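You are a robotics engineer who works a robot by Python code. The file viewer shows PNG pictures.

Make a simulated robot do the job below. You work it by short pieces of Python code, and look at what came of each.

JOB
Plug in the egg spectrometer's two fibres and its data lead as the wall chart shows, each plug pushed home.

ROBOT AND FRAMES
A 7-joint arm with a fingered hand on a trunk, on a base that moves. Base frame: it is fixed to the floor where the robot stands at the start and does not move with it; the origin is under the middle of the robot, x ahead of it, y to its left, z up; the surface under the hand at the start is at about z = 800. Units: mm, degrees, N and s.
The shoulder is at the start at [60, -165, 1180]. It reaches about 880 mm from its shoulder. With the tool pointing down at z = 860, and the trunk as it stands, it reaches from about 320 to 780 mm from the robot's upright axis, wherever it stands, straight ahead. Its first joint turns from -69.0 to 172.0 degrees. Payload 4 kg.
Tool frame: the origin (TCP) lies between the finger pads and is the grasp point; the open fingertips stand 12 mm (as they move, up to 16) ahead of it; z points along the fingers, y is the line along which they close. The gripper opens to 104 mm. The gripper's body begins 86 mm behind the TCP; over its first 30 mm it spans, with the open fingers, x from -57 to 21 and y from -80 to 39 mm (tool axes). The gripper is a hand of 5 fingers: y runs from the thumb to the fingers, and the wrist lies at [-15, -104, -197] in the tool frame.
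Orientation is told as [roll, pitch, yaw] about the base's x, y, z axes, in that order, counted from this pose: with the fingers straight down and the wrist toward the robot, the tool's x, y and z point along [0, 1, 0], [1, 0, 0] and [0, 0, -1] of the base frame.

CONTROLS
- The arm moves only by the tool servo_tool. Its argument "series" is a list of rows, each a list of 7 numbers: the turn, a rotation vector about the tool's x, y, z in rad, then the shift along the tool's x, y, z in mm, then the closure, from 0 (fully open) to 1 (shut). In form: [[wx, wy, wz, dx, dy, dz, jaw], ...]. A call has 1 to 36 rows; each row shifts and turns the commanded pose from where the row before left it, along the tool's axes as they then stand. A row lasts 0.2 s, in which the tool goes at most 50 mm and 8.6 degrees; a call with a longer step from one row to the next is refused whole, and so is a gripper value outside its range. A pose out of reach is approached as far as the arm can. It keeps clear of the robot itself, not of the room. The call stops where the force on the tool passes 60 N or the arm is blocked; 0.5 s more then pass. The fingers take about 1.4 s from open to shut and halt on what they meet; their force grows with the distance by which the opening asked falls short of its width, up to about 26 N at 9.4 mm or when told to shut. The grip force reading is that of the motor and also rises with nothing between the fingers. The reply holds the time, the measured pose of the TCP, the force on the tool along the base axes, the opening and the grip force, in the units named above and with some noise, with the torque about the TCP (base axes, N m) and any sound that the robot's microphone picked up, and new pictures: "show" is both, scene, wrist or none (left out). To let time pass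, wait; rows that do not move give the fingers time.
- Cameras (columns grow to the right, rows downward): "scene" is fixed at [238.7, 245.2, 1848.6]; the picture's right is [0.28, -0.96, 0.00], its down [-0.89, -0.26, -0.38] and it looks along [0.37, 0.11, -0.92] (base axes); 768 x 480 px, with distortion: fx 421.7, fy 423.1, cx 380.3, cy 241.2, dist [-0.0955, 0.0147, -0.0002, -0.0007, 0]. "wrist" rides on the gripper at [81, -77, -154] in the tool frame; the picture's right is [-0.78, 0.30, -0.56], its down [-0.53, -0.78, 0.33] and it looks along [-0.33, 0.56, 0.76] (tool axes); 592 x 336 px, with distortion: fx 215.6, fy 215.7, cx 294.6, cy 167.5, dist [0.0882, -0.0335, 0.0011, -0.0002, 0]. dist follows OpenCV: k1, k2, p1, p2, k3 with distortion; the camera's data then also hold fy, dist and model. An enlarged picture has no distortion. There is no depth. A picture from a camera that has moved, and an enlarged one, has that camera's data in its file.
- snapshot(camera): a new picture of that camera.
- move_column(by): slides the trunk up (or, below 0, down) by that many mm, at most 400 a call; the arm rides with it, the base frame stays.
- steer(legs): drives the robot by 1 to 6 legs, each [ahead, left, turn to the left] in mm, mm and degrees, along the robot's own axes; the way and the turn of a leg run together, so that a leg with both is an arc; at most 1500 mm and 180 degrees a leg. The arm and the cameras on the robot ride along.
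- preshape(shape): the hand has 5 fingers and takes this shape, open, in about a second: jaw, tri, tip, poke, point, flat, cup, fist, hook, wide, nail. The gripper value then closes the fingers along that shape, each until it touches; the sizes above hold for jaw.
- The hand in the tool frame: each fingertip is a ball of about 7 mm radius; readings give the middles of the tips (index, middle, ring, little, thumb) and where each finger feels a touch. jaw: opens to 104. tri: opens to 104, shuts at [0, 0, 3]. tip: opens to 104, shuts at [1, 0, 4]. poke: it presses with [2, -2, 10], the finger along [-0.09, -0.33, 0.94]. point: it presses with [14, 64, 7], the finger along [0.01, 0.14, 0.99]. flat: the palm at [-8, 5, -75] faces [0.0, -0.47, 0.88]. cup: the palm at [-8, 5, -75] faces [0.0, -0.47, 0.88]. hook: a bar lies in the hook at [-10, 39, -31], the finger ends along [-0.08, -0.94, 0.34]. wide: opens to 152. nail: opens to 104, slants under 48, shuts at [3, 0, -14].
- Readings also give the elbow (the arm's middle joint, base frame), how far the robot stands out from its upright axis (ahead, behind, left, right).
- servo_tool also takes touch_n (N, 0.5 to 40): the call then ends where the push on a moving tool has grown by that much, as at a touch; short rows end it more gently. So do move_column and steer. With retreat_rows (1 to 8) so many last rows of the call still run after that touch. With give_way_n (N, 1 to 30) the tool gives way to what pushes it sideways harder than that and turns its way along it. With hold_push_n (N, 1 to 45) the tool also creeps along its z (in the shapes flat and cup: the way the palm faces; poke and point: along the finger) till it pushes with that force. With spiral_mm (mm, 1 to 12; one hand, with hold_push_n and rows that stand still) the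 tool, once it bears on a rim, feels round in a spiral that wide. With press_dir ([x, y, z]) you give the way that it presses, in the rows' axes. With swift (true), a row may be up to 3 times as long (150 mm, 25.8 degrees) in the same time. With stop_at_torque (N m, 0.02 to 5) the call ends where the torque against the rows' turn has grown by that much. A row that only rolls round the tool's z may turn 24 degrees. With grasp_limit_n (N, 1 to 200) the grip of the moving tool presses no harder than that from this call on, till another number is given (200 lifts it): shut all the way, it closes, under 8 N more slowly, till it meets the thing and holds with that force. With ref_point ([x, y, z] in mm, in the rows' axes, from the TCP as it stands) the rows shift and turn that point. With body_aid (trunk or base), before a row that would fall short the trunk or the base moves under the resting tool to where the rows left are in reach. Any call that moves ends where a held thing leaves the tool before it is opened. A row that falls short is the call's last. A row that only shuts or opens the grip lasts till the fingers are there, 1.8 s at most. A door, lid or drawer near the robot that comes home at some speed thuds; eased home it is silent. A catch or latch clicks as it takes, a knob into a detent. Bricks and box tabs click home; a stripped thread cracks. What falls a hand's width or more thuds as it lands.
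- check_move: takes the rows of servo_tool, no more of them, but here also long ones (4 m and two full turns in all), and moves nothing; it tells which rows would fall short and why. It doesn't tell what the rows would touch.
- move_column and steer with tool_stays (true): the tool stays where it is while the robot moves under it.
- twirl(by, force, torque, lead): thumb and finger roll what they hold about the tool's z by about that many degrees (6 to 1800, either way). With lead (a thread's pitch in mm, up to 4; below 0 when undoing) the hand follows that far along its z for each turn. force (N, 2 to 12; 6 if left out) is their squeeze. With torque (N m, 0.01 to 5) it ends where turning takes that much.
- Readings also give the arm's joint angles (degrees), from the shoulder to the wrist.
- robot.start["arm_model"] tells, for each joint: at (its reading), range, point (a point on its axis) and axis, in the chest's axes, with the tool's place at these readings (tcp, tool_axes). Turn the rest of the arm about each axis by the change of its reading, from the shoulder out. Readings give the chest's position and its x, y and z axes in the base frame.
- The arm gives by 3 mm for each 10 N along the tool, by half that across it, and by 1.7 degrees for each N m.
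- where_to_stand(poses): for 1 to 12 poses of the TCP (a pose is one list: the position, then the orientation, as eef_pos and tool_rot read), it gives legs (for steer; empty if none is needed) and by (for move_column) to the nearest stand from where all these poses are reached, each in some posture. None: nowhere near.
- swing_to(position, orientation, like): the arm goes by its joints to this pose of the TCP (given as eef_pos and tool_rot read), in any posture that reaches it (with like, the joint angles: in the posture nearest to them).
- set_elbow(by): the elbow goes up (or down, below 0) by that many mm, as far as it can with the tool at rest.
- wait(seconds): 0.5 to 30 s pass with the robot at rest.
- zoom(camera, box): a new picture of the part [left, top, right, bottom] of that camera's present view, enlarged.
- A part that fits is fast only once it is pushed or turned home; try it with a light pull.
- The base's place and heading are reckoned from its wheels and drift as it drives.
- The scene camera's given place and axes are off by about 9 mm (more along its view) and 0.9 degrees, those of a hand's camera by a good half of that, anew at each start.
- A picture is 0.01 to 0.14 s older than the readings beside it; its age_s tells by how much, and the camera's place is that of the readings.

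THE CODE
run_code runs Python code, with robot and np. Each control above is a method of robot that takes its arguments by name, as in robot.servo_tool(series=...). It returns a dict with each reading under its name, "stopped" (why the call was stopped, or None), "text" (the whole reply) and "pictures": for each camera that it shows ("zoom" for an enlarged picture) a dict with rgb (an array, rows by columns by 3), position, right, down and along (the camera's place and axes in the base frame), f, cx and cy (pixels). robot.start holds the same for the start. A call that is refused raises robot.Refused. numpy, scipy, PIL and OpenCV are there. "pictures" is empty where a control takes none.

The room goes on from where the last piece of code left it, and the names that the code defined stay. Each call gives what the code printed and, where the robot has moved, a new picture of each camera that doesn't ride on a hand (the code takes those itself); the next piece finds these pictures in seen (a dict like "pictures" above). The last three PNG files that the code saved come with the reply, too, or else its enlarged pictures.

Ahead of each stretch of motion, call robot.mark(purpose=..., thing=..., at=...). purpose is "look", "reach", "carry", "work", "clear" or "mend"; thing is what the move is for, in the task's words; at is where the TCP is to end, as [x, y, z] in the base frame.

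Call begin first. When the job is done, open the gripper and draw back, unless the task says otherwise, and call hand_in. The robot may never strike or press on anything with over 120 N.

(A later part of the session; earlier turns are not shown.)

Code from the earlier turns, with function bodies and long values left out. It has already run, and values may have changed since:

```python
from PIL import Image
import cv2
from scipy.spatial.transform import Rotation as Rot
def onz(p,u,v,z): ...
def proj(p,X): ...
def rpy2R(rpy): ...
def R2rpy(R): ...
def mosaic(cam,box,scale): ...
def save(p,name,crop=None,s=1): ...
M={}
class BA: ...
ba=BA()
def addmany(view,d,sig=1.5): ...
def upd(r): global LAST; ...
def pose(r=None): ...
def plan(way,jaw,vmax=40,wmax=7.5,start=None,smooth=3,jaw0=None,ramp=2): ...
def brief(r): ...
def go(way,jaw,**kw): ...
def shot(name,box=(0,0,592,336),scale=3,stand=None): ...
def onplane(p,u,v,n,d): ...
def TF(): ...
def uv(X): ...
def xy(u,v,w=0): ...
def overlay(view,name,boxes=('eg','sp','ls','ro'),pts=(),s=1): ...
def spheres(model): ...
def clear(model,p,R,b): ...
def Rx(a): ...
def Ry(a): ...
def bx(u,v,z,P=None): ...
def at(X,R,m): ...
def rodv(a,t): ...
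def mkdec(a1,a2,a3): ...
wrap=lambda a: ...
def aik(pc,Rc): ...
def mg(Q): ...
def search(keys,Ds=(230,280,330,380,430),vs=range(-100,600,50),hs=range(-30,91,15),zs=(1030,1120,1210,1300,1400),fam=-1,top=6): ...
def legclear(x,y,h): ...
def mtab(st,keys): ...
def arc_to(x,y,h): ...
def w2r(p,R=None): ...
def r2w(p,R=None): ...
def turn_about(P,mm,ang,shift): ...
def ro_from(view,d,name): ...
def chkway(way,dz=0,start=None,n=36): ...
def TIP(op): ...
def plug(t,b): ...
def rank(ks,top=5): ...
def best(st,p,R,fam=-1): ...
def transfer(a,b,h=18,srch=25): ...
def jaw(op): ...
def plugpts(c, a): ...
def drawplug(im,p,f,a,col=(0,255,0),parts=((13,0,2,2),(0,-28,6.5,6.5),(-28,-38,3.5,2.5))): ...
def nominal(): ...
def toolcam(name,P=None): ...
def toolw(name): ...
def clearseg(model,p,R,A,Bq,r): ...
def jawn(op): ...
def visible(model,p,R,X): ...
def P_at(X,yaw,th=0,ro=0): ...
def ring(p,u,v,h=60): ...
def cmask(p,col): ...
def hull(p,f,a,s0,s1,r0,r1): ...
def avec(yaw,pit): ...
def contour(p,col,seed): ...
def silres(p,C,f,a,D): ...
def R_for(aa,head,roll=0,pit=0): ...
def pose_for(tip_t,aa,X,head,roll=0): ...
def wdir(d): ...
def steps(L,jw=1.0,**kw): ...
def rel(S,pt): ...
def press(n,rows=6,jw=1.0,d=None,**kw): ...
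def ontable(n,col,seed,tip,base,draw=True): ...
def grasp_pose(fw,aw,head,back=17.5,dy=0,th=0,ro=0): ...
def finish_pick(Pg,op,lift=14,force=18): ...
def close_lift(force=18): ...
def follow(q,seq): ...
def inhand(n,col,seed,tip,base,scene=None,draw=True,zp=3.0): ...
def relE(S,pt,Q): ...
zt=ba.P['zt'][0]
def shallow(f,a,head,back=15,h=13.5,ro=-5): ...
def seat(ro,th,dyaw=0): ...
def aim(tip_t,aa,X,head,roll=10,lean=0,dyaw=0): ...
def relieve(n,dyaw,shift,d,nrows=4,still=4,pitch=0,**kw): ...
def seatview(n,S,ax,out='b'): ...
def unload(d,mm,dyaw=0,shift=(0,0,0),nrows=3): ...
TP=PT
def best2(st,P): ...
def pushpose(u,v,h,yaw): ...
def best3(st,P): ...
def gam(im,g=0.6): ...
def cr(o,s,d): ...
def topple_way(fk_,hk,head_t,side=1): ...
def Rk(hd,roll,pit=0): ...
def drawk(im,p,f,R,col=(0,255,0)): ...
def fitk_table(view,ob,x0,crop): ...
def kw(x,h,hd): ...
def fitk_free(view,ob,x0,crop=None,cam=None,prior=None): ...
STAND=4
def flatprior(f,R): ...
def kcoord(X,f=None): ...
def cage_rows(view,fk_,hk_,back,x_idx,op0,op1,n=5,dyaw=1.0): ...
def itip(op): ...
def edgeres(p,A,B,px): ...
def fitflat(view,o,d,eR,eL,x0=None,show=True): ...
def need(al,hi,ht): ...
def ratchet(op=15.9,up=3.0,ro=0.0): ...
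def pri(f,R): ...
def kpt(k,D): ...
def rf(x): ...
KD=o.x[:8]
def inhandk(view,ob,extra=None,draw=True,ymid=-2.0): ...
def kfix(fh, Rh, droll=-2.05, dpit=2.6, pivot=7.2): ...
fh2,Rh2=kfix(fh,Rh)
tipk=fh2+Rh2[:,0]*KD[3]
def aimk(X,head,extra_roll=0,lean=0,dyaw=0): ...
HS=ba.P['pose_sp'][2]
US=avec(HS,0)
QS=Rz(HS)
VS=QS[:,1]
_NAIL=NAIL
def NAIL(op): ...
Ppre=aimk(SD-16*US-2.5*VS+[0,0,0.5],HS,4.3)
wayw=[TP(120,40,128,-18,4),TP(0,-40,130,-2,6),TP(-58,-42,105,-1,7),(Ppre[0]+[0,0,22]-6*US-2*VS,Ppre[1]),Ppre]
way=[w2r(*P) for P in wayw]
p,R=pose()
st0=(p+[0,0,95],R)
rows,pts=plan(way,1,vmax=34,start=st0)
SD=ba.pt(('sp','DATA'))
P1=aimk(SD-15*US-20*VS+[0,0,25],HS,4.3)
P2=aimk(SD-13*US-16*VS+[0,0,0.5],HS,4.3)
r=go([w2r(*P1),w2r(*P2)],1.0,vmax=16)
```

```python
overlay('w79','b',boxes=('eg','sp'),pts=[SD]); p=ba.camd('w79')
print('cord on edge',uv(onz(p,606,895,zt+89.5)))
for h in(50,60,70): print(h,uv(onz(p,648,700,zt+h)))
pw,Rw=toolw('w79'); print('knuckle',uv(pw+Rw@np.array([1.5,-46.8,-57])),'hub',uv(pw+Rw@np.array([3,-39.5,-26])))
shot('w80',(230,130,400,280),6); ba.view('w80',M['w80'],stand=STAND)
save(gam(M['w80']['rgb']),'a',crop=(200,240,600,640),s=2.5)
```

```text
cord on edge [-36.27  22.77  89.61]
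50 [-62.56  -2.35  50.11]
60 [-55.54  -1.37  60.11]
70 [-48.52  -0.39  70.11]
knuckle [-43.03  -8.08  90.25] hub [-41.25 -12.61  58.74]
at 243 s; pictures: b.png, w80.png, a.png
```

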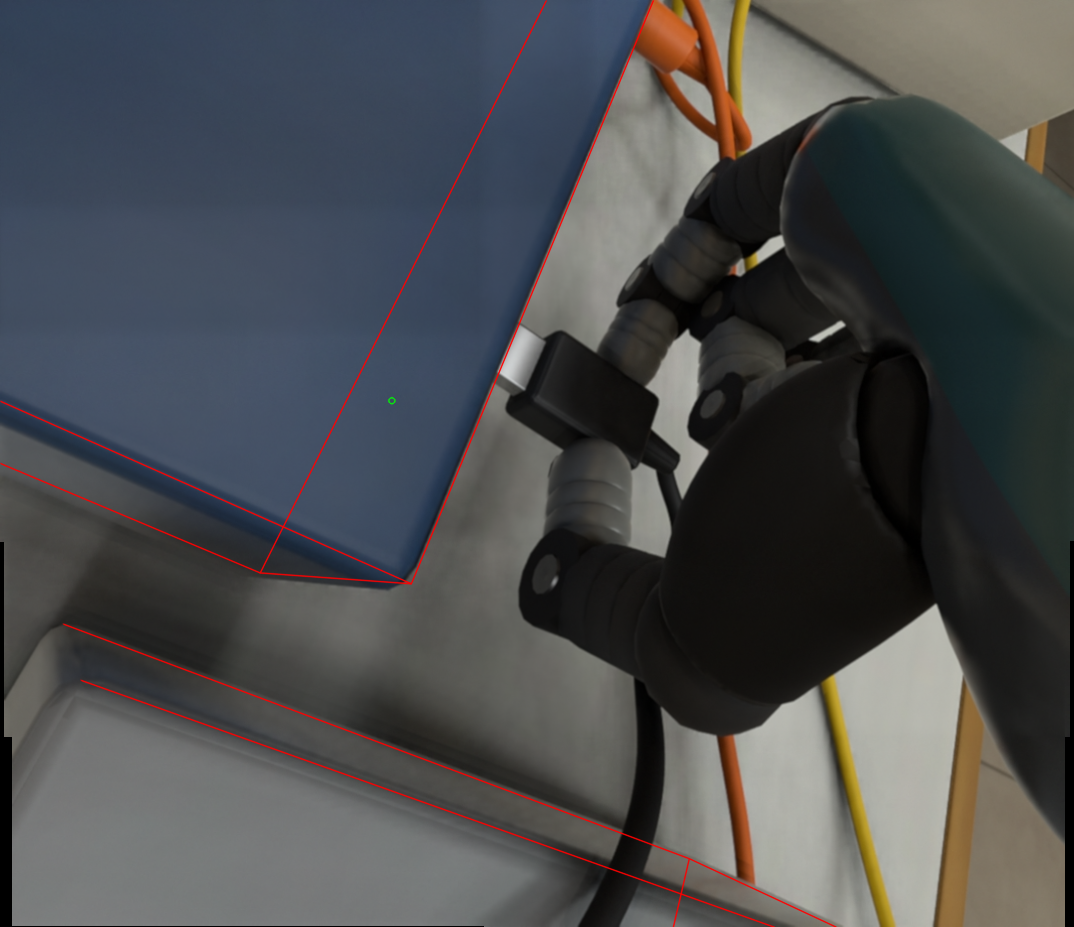

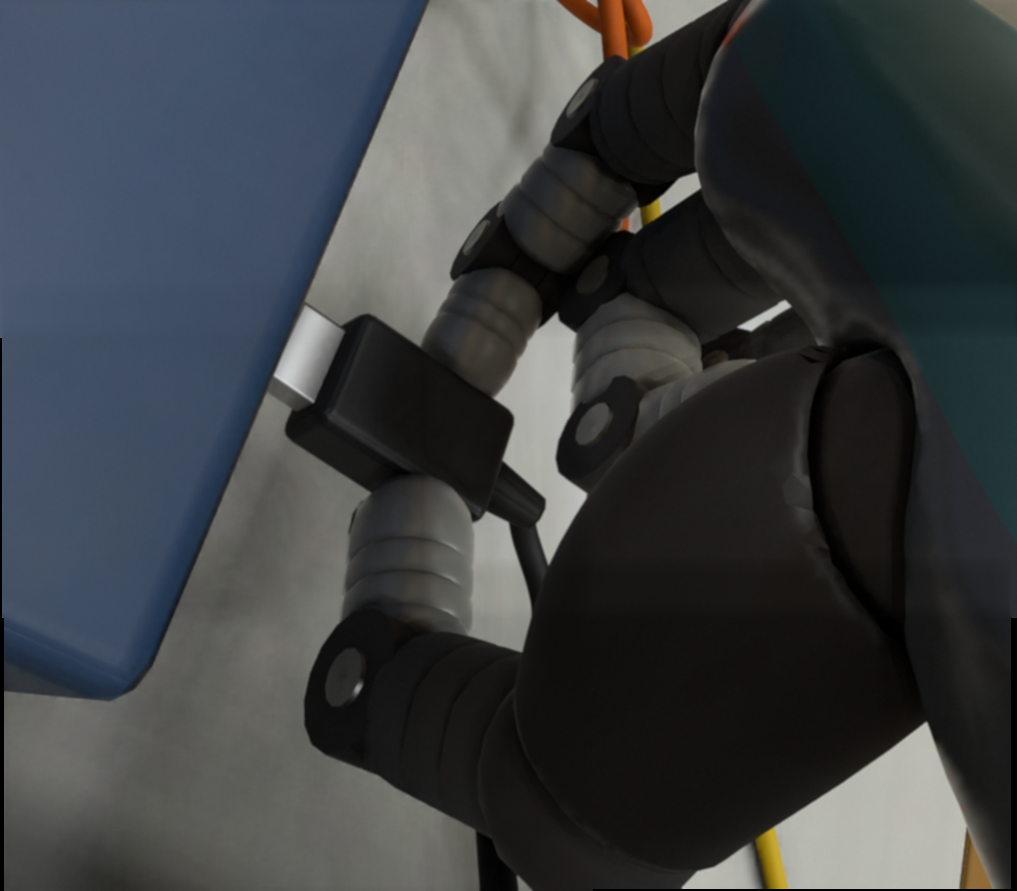

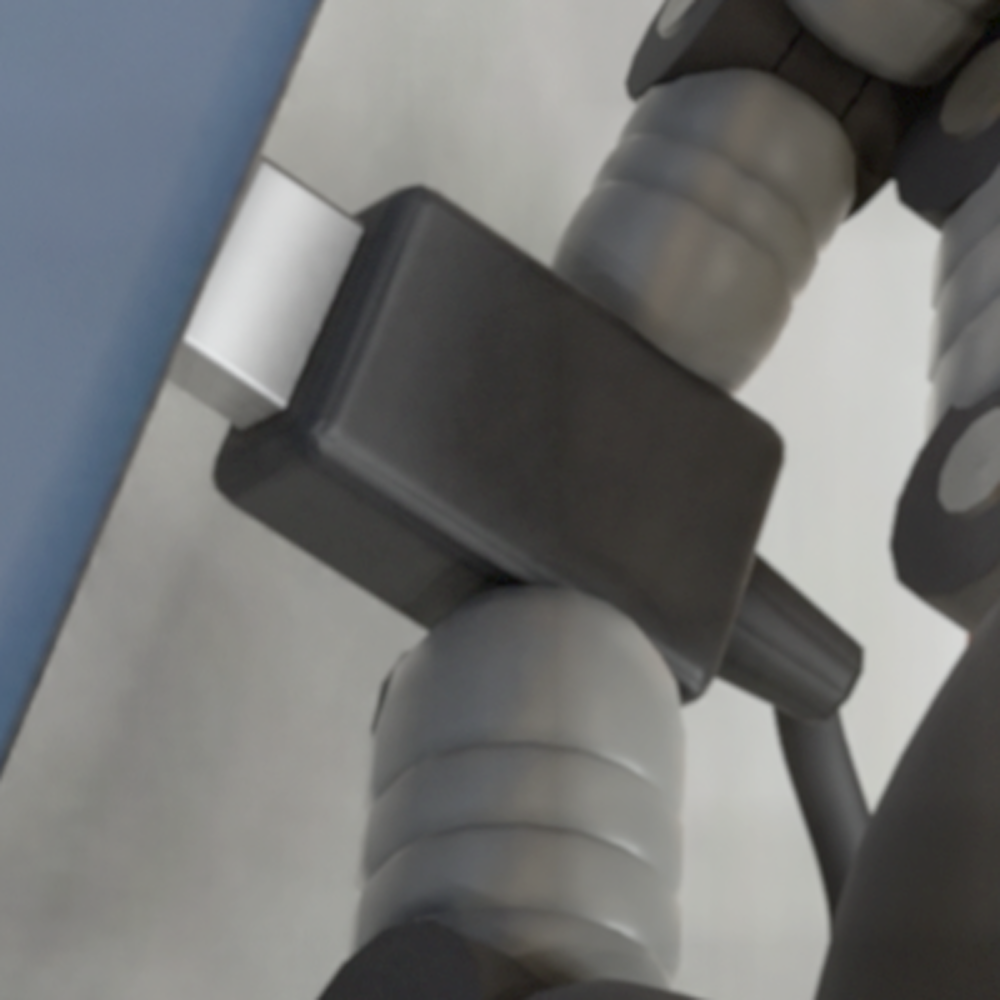

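```python
import inspect
r=upd(robot.wait(seconds=0.5)); brief(r); print(r['fingertips'])
shot('w81',(230,130,400,280),6)
im=gam(M['w81']['rgb']); print(im.shape)
save(im,'a',crop=(200,240,600,640),s=2.5)
tc=toolcam('w81'); im2=im.copy(); drawk(im2,tc,fh2,Rh2); save(im2,'b')
shot('w81f',(0,0,592,336),2)
```

```text
stop: None | pos [372.2, 353.0, 828.1] rot [1.1, 5.4, -82.3] F [-0.5, -0.4, -0.2] T [0.03, -0.01, 0.0] open 11.8 grip 12.4 q [49.8, 108.8, -96.5, 100.2, 56.7, -54.7, 124.2] chest [-92.5, 841.3, 1209.6]
   > mean force: [0.26, -0.31, -0.07]
   > touch: [[-0.1, 7.3, -8.7], -, -, -, [0.9, -10.2, -12.5]]
[[2.9, 13.2, -13.2], [-9.1, -3.3, -58.2], [-25.1, -5.2, -65.9], [-37.5, -5.9, -69.8], [2.8, -14.5, -14.4]]
(891, 1017, 3)
at 244 s; pictures: scene, a.png, b.png, w81f.png
```

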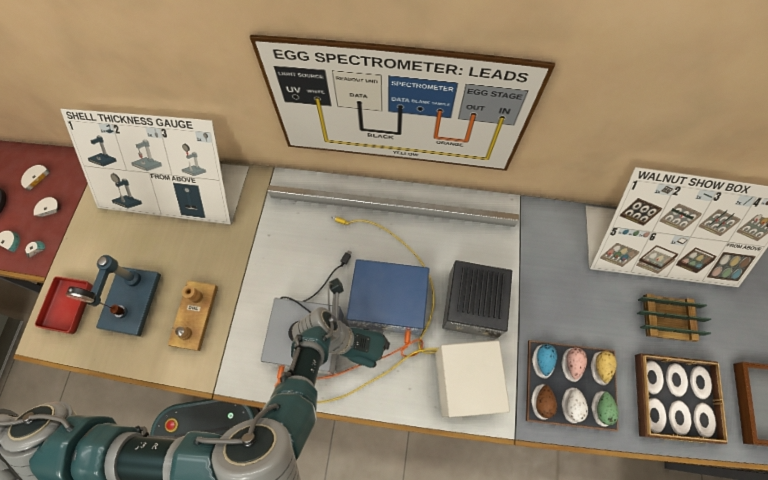

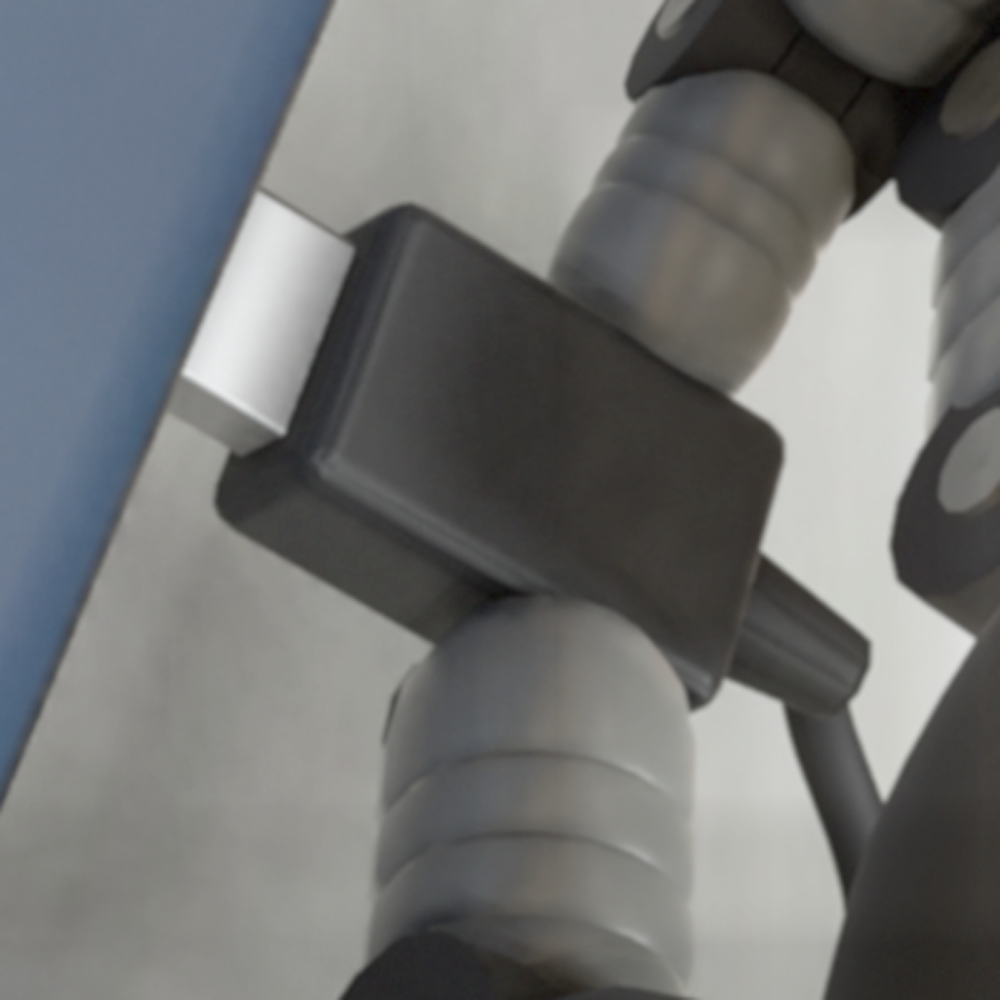

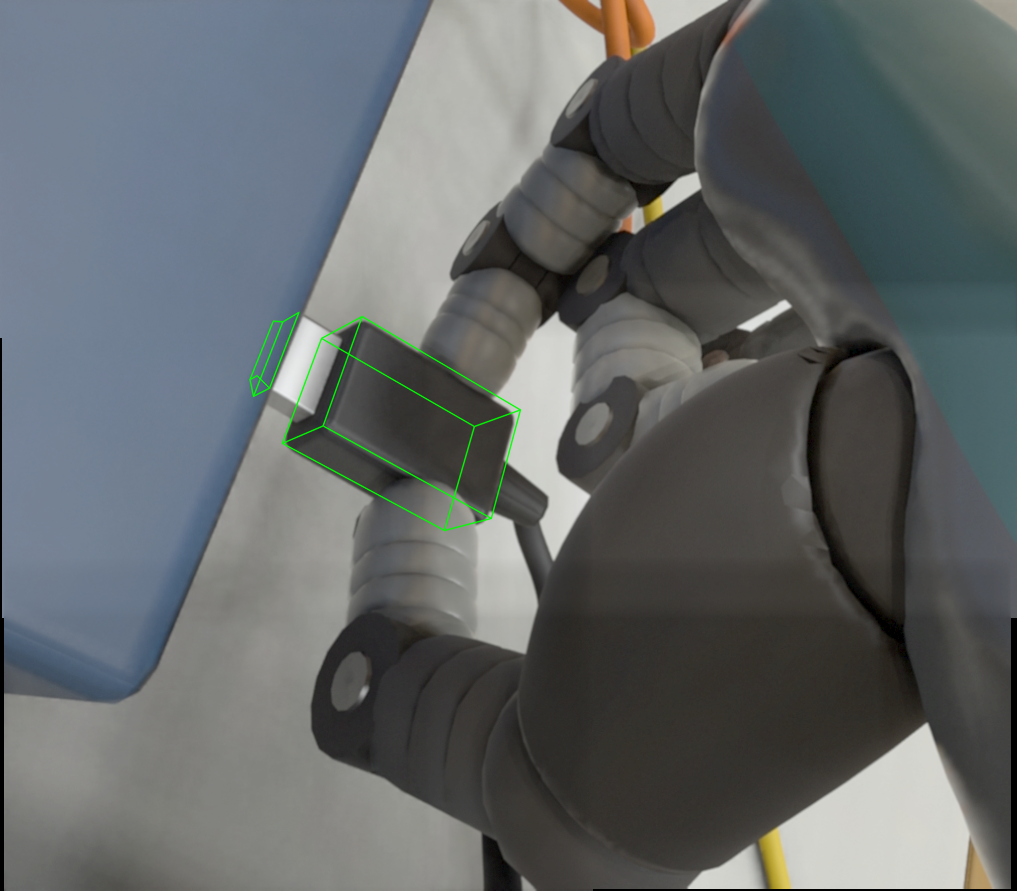

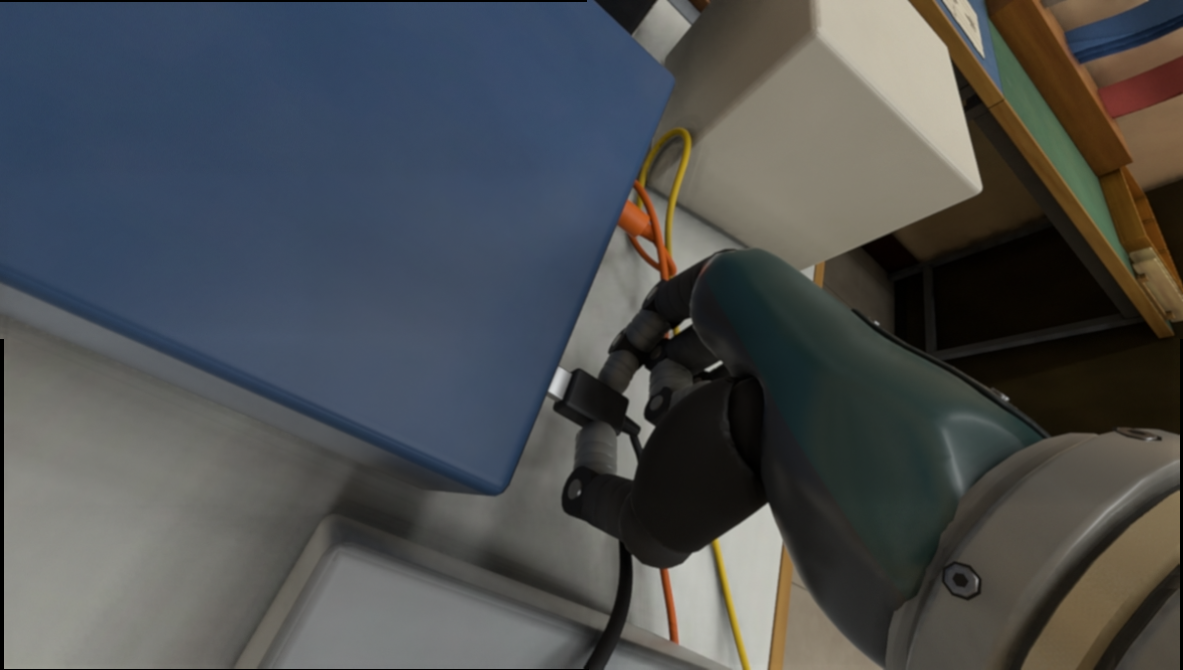

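```python
ob=cr((200,240),2.5,dict(tFL=(210,511),tFR=(320,465),bFR=(411,198),bBR=(790,435),tBR=(708,710),rtR=(287,435),rbR=(355,243),rtL=(243,455)))
f3,R3=inhandk('w81',ob); fh3,Rh3=kfix(f3,R3); print(fh3,Rh3,fh3+Rh3[:,0]*KD[3])
ob0=cr((200,240),2.5,dict(tFL=(210,483),tFR=(316,440),bFR=(420,178),bBR=(790,440),tBR=(700,708),rtR=(286,408),rbR=(361,226),rtL=(241,428)))
f0,R0_=inhandk('w80',ob0,draw=False)
print(M['w80']['cx'],M['w80']['cy'],M['w81']['cx'],M['w81']['cy'])
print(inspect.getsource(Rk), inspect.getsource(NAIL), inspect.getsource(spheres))
print(SD,US,VS,HS)
p,R=r2w(*pose()); print(relE(SD,tipk,QS))
```

```text
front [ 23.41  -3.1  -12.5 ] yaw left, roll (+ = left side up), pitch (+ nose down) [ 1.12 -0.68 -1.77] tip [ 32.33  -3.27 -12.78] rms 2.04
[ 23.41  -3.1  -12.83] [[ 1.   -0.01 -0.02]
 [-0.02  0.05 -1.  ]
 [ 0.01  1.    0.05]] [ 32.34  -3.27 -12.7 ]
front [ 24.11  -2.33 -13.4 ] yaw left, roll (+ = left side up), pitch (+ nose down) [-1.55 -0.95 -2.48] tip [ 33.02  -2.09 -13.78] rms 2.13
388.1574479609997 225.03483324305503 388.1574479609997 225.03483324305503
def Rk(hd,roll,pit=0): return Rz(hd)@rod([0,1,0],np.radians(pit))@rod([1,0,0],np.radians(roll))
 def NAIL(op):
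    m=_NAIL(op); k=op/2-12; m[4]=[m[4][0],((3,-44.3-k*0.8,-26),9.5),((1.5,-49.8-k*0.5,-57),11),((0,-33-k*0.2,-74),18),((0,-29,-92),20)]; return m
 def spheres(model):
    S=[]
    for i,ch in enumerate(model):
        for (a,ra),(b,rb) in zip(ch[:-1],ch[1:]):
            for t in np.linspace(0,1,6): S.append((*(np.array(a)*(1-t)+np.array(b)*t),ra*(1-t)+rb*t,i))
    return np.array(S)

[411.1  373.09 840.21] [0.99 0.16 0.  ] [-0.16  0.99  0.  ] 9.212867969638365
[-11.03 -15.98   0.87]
at 244 s; pictures: fk.png
```

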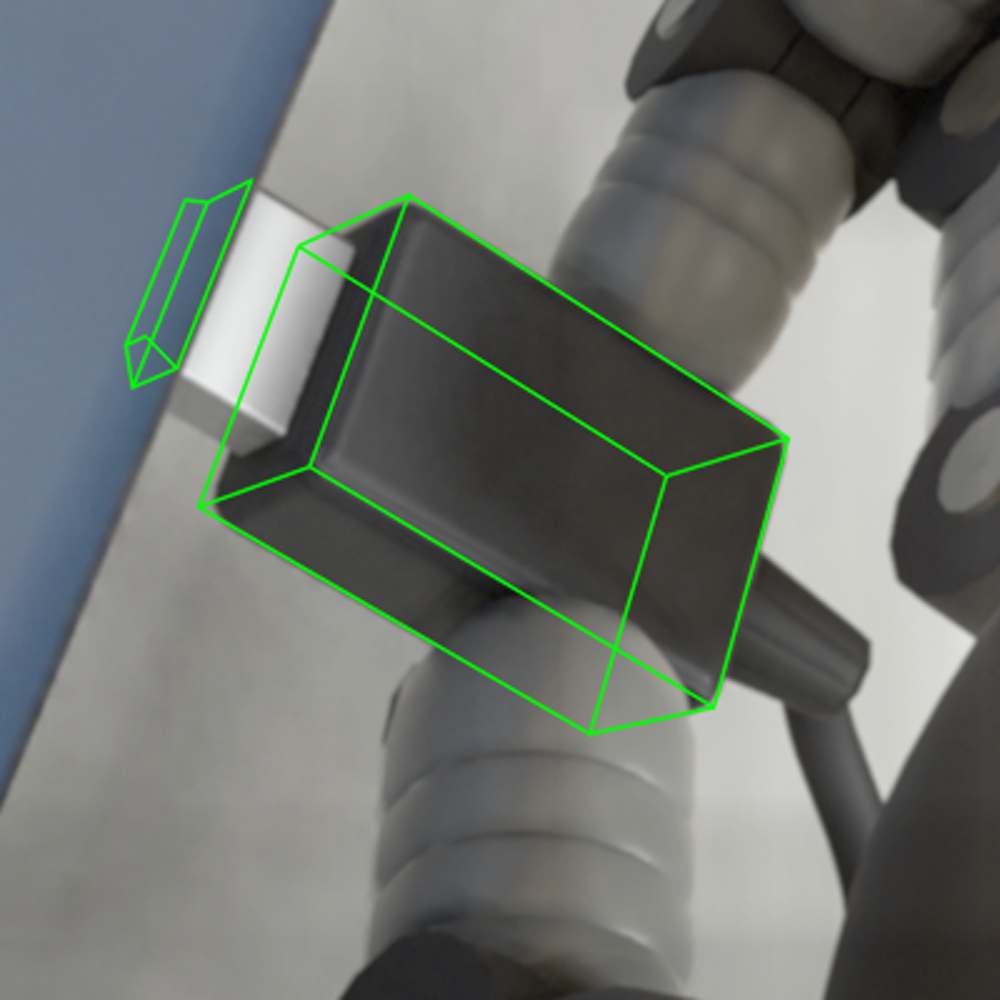

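```python
print(ba.P['st4'], STAND)
P0=aimk(SD-13*US-16*VS+[0,0,0.5],HS,4.3); print(P0[0], w2r(*P0)[0], pose()[0], r2w(*pose())[0])
print(QS)
ba.view('w81',M['w81'],stand=4) if 'w81' not in getattr(ba,'V',{}) else None
print([a for a in dir(ba) if not a.startswith('__')])
```

```text
[-1.07 -3.63 -0.25] 4
[369.39 349.15 827.82] [370.23 352.65 827.82] [372.2 353.  828.1] [371.36 349.49 828.1 ]
[[ 0.99 -0.16  0.  ]
 [ 0.16  0.99  0.  ]
 [ 0.    0.    1.  ]]
['P', 'add', 'addpt', 'cam', 'camd', 'extra', 'obs', 'par', 'prior', 'pt', 'res', 'sd', 'show', 'solve', 'view', 'views']
at 244 s; pictures: none, as the robot has not moved
```

```python
fh2,Rh2=fh3,Rh3; tipk=fh2+Rh2[:,0]*KD[3]
Pa=aimk(SD-3.5*US+[0,0,0.3],HS,2.7); Ps=aimk(SD+8.9*US,HS,2.7)
for P_ in (Pa,Ps): print(Rot.from_matrix(P_[1]@rpy2R([0,0,0]).T).as_euler('xyz',degrees=True), clear(NAIL(12),*P_,'eg'), clear(NAIL(12),*P_,'sp'))
robot.mark(purpose='carry',thing='black data lead',at=[float(v) for v in w2r(*Pa)[0]])
r=go([w2r(*Pa)],1.0,vmax=5,touch_n=3)
print(relE(SD,tipk,QS)); print(r['fingertips'])
shot('w82',(230,130,400,280),6); im=gam(M['w82']['rgb']); drawk(im,toolcam('w82'),fh2,Rh2); save(im,'a')
shot('w82f',(0,0,592,336),2)
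```

```text
[  0.73   5.45 -81.91] (1.8, 4) (17.3, 0)
[  0.73   5.45 -81.91] (1.8, 4) (4.9, 0)
stop: None | pos [376.6, 368.8, 827.6] rot [1.0, 5.5, -81.8] F [0.1, -1.0, 0.8] T [0.1, 0.01, 0.01] open 11.9 grip 11.7 q [49.9, 107.8, -95.5, 101.7, 55.9, -56.7, 125.6] chest [-92.5, 841.1, 1209.6]
   > touch: [[0.0, 7.6, -9.3], -, -, -, [1.3, -10.0, -11.2]]
   > joints allow a turn about the tool's z of: [110.0, -360.0]
   rows 6 err [-0.24 -0.74  0.45] [ 0.09 -0.26 -0.16]
[-3.92 -0.79  0.91]
[[2.9, 13.2, -13.2], [-9.1, -3.3, -58.2], [-25.1, -5.2, -65.9], [-37.5, -5.9, -69.8], [2.8, -14.5, -14.4]]
at 245 s; pictures: scene, w82.png, a.png, w82f.png
```

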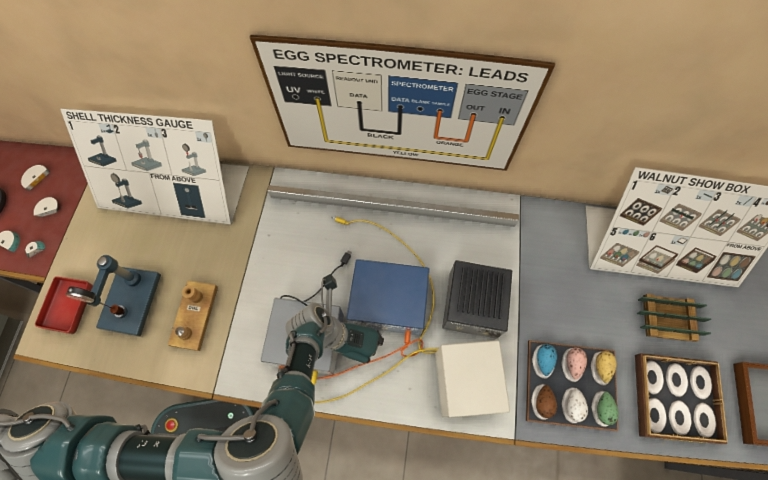

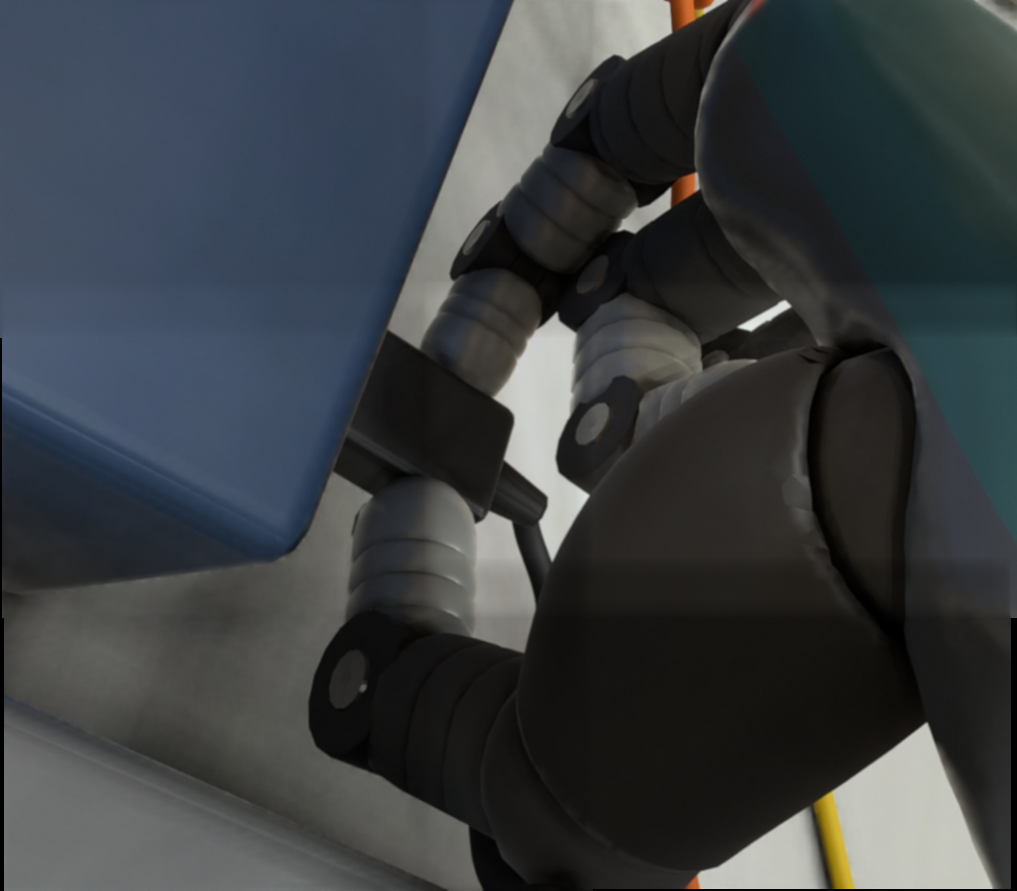

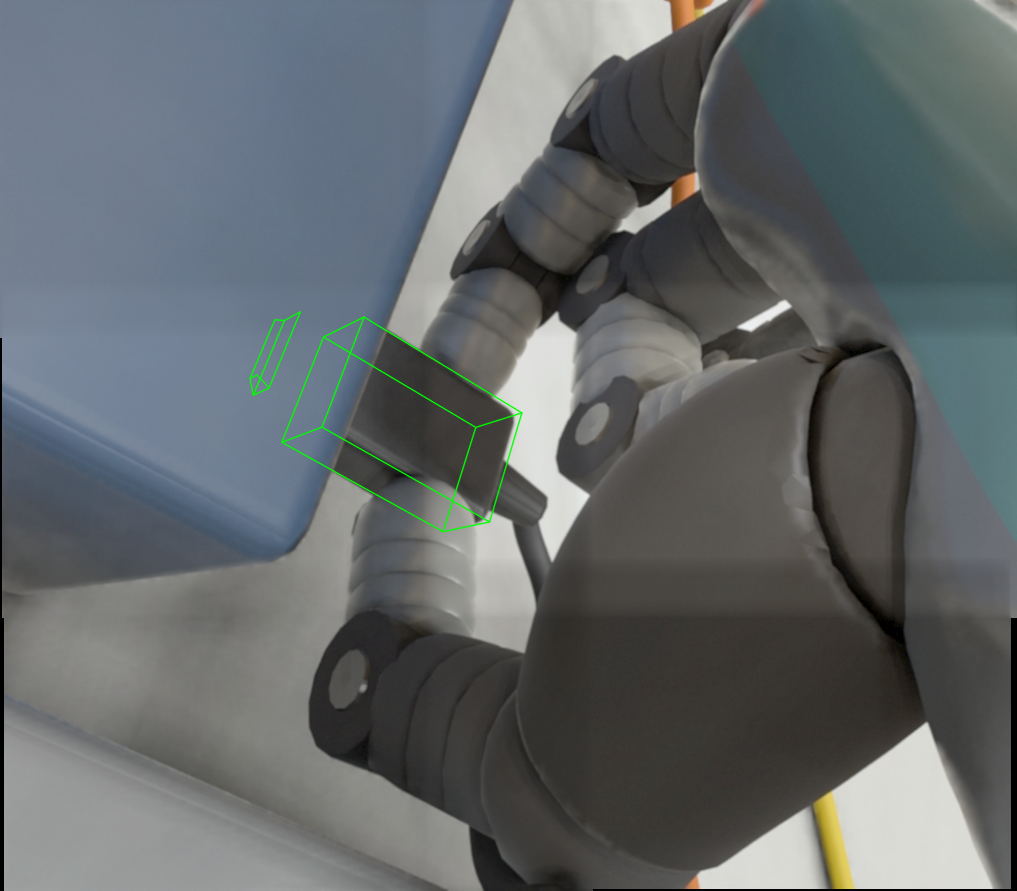

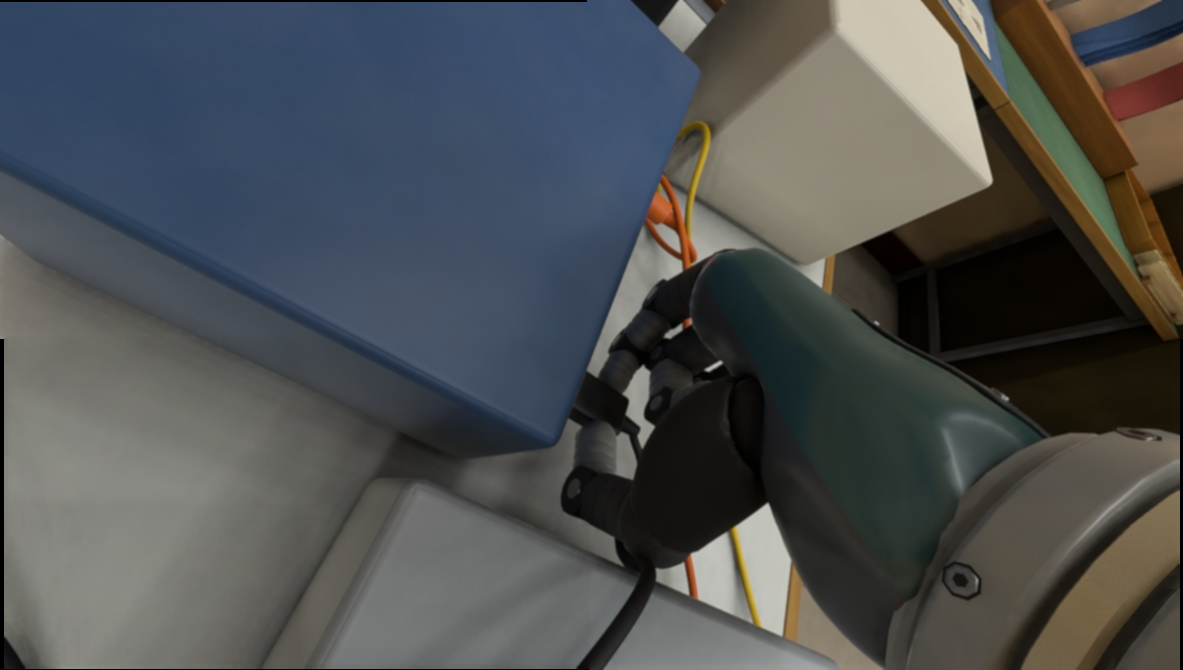

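```python
robot.mark(purpose='work',thing='black data lead into spectrometer DATA',at=[float(v) for v in w2r(*Ps)[0]])
Zv=np.array([0,0,1.])
r=steps([2*US+0.6*VS-0.7*Zv]+[1.5*US]*8,touch_n=3.5)
print(relE(SD,tipk,QS)); print(r['fingertips'])
shot('w83',(230,130,400,280),6); im=gam(M['w83']['rgb']); drawk(im,toolcam('w83'),fh2,Rh2); save(im,'a')
```

```text
stop: stopped in row 7: the force on the tool changed by as much as was asked; the commanded pose now lies on the row's line, as far along as the tool got | pos [381.4, 369.7, 826.1] rot [0.9, 5.8, -81.7] F [-1.3, -2.4, -1.9] T [0.15, -0.01, 0.01] open 11.8 grip 12.1 q [49.9, 107.1, -95.0, 100.9, 56.6, -56.9, 124.8] chest [-91.3, 841.8, 1209.9]
   > touch: [[1.6, 7.6, -11.0], -, -, -, [0.7, -9.9, -11.6]]
   > joints allow a turn about the tool's z of: [110.0, -360.0]
   > stopped in row 7: the force on the tool changed by as much as was asked; the commanded pose now lies on the row's line, as far along as the tool got
[ 0.98 -0.7  -0.64]
[[2.9, 13.2, -13.2], [-9.1, -3.3, -58.2], [-25.1, -5.2, -65.9], [-37.5, -5.9, -69.8], [2.1, -14.6, -15.2]]
at 247 s; pictures: scene, w83.png, a.png
```

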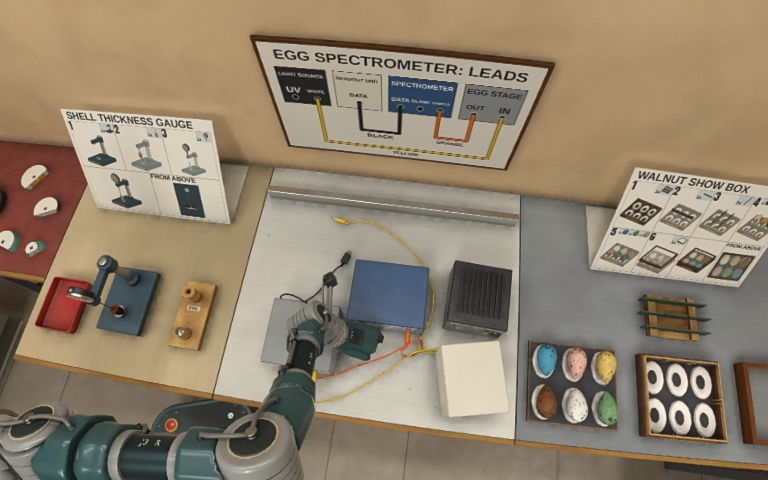

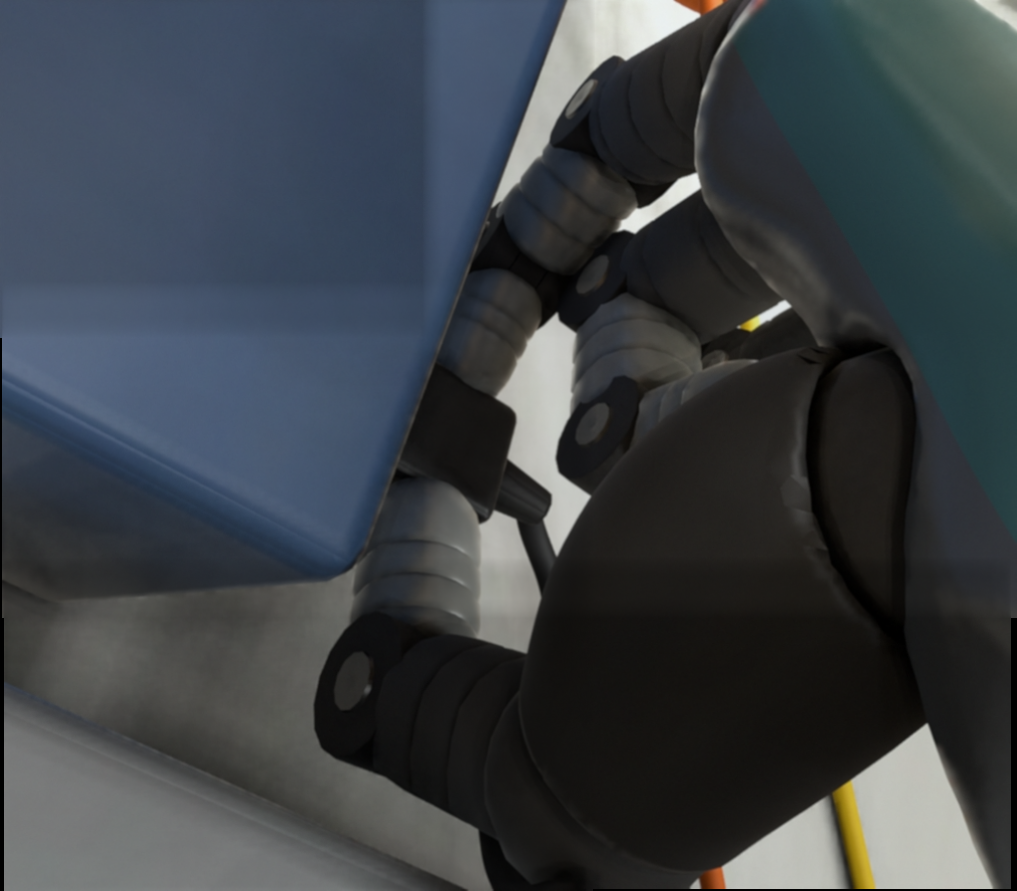

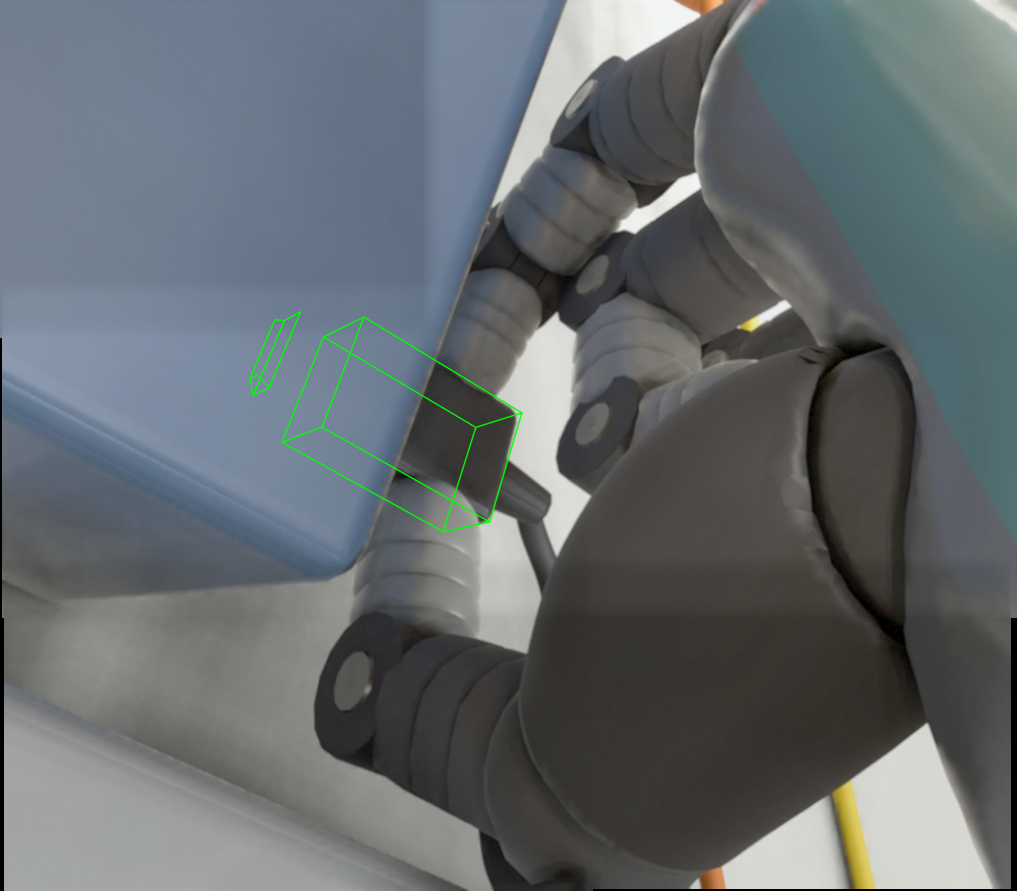

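```python
r=press(5,6,d=US)
print(relE(SD,tipk,QS)); print(r['fingertips'])
shot('w84',(230,130,400,280),6); im=gam(M['w84']['rgb']); drawk(im,toolcam('w84'),fh2,Rh2); save(im,'a')
```

```text
stop: None | pos [381.9, 369.7, 826.1] rot [0.8, 5.6, -81.5] F [-4.0, -3.0, 0.7] T [0.23, -0.02, 0.01] open 11.8 grip 12.3 q [49.8, 106.9, -94.9, 100.8, 56.4, -57.1, 124.8] chest [-95.6, 840.5, 1208.3]
   > mean force: [-2.88, -3.5, -0.44]
   > touch: [[2.7, 9.1, -13.2], -, -, -, [-0.6, -9.2, -11.7]]
   > joints allow a turn about the tool's z of: [110.0, -360.0]
[ 1.49 -0.62 -0.7 ]
[[2.9, 13.2, -13.2], [-9.1, -3.3, -58.2], [-25.1, -5.2, -65.9], [-37.5, -5.9, -69.8], [2.1, -14.6, -15.2]]
at 249 s; pictures: scene, w84.png, a.png
```

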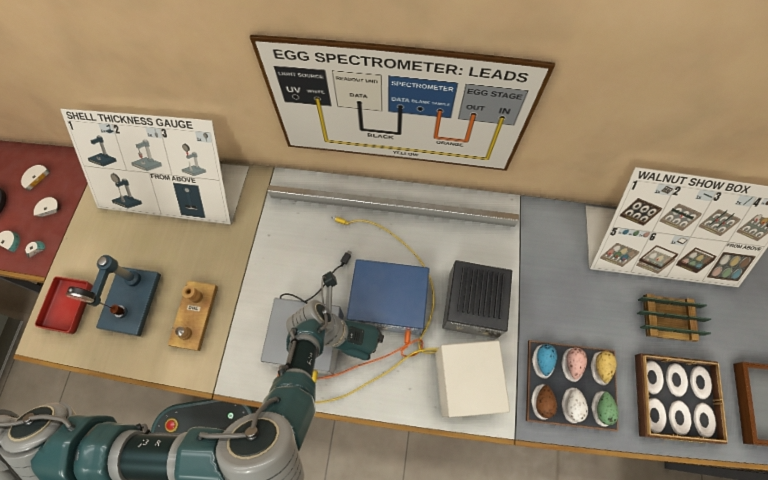

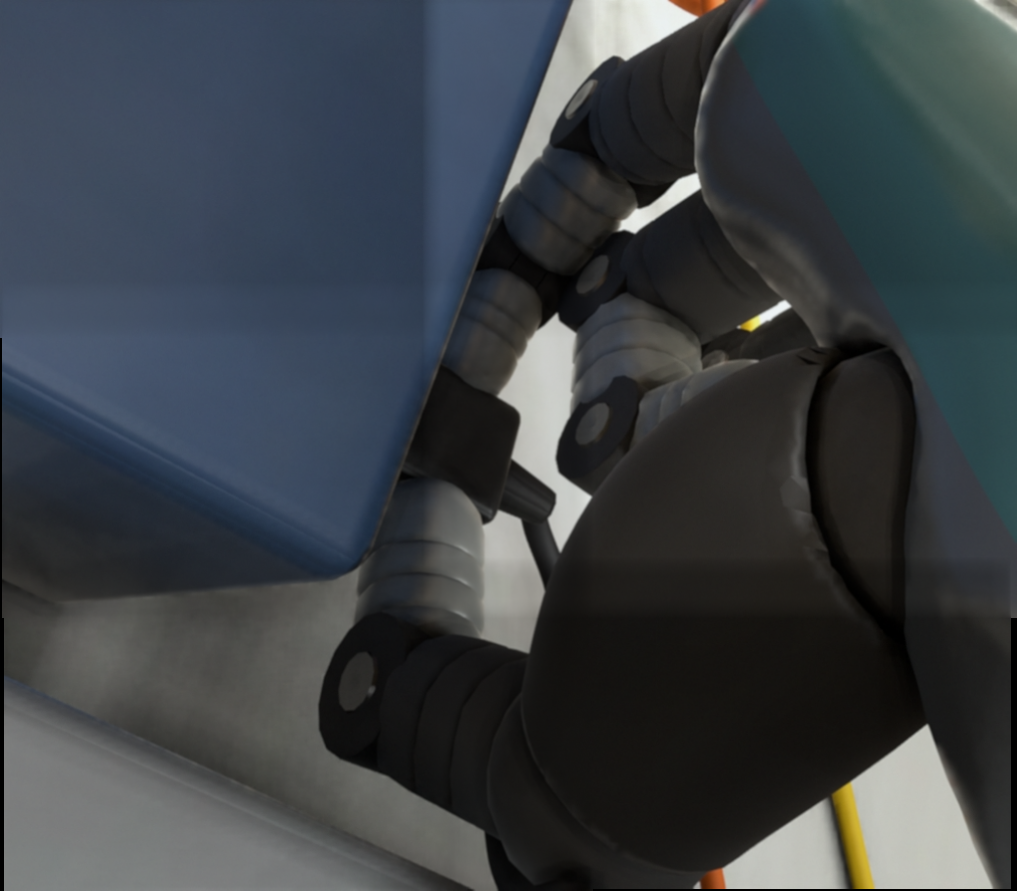

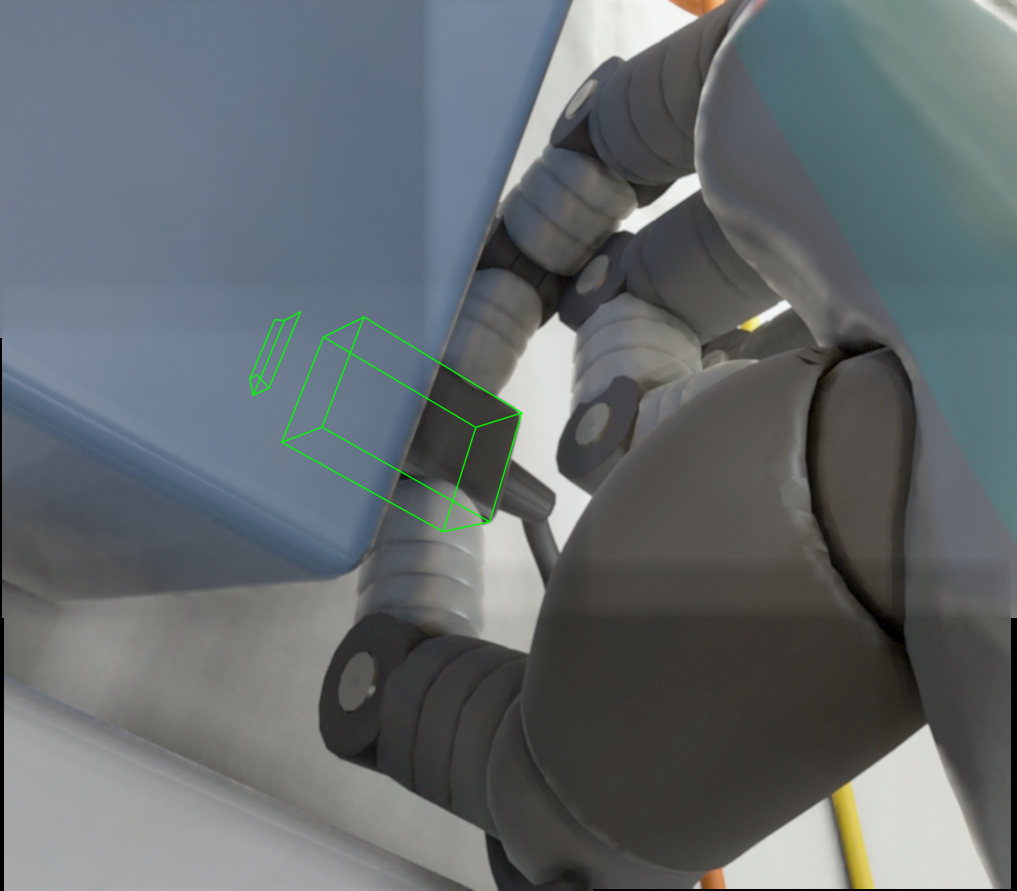

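```python
print(type(ba.obs), len(ba.obs)); print([o for o in ba.obs if 'DATA' in str(o[1])][:20])
overlay('w84','a',boxes=('eg','sp')) if 'w84' in ba.views else (ba.view('w84',M['w84'],stand=4), overlay('w84','a',boxes=('eg','sp')))
```

```text
<class 'list'> 252
[('s0', ('sp', 'DATA'), 519, 555, 1.5), ('w0', ('sp', 'DATA'), 643, 495, 1.5), ('w0', ('ro', 'RDATA'), 646, 808, 1.5), ('s8', ('sp', 'DATA'), 115, 124, 1), ('w21', ('sp', 'DATA'), 238.5, 200, 1), ('w33', ('sp', 'DATA'), 490, 316, 1)]
at 249 s; pictures: a.png
```

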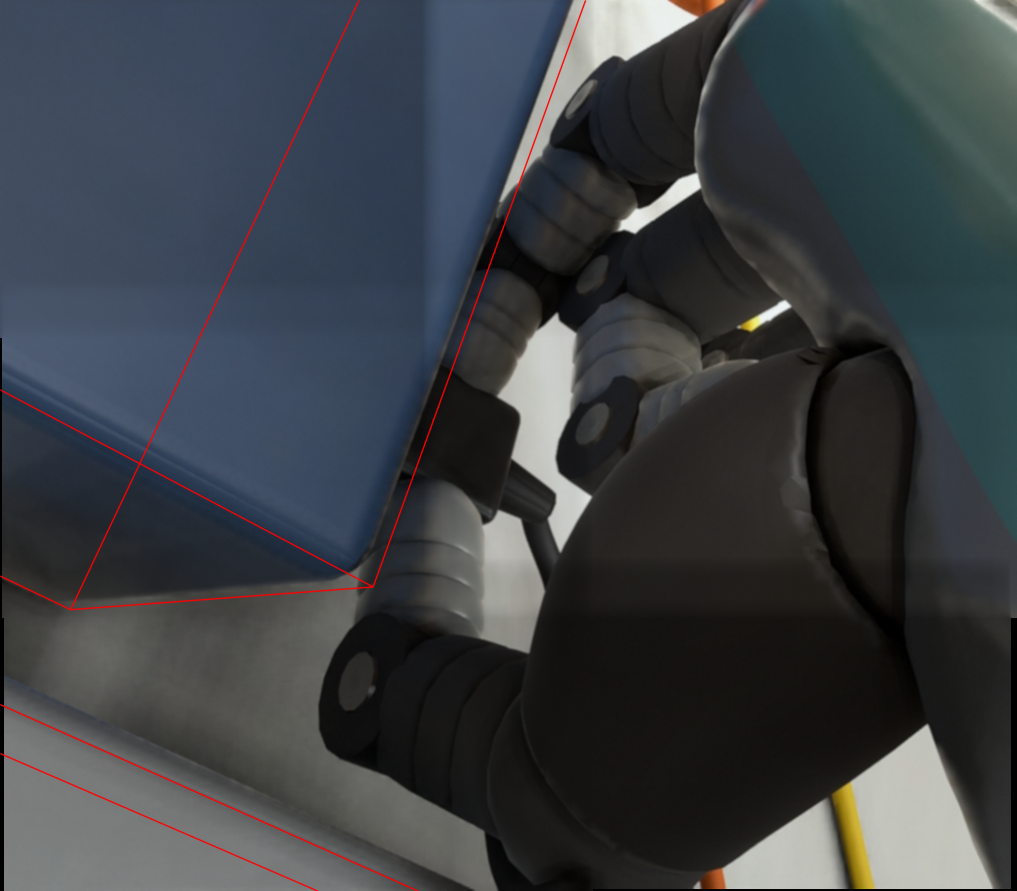

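```python
def cropat(view,X,half=50,s=8,name='a',mark=True):
    p=ba.camd(view); c=proj(p,X); x0,y0=int(c[0])-half,int(c[1])-half; im=gam(p['rgb'])[max(y0,0):y0+2*half,max(x0,0):x0+2*half]; x0=max(x0,0); y0=max(y0,0)
    im=cv2.resize(im,None,fx=s,fy=s,interpolation=cv2.INTER_CUBIC)
    if mark:
        Q=[X+a*VS*5.7+b*Zv*2.28 for a,b in((1,1),(1,-1),(-1,-1),(-1,1))]
        cv2.polylines(im,[(((proj(p,np.array(Q))-[x0,y0]+0.5)*s-0.5)*16).astype(np.int32)],True,(0,255,0),1,cv2.LINE_AA,4)
    Image.fromarray(im).save(name+'.png'); print(view,c,p['position'],p['f'],np.linalg.norm(p['position']-X), (X-p['position'])/np.linalg.norm(p['position']-X)@QS)
cropat('w33',SD,50,8,'a'); cropat('w21',SD,50,8,'b'); cropat('s8',SD,50,8,'c')
```

```text
w33 [489.22 315.36] [ 303.44  415.84 1016.62] 658.05 211.04012198833598 [ 0.47 -0.28 -0.84]
w21 [238.88 201.27] [ 292.11  315.57 1058.03] 1086.15 254.7849493397404 [ 0.5   0.15 -0.85]
s8 [114.42 122.29] [ 230.94  256.32 1847.57] 2033.5500000000002 1029.9843015920358 [ 0.19  0.08 -0.98]
at 249 s; pictures: a.png, b.png, c.png
```

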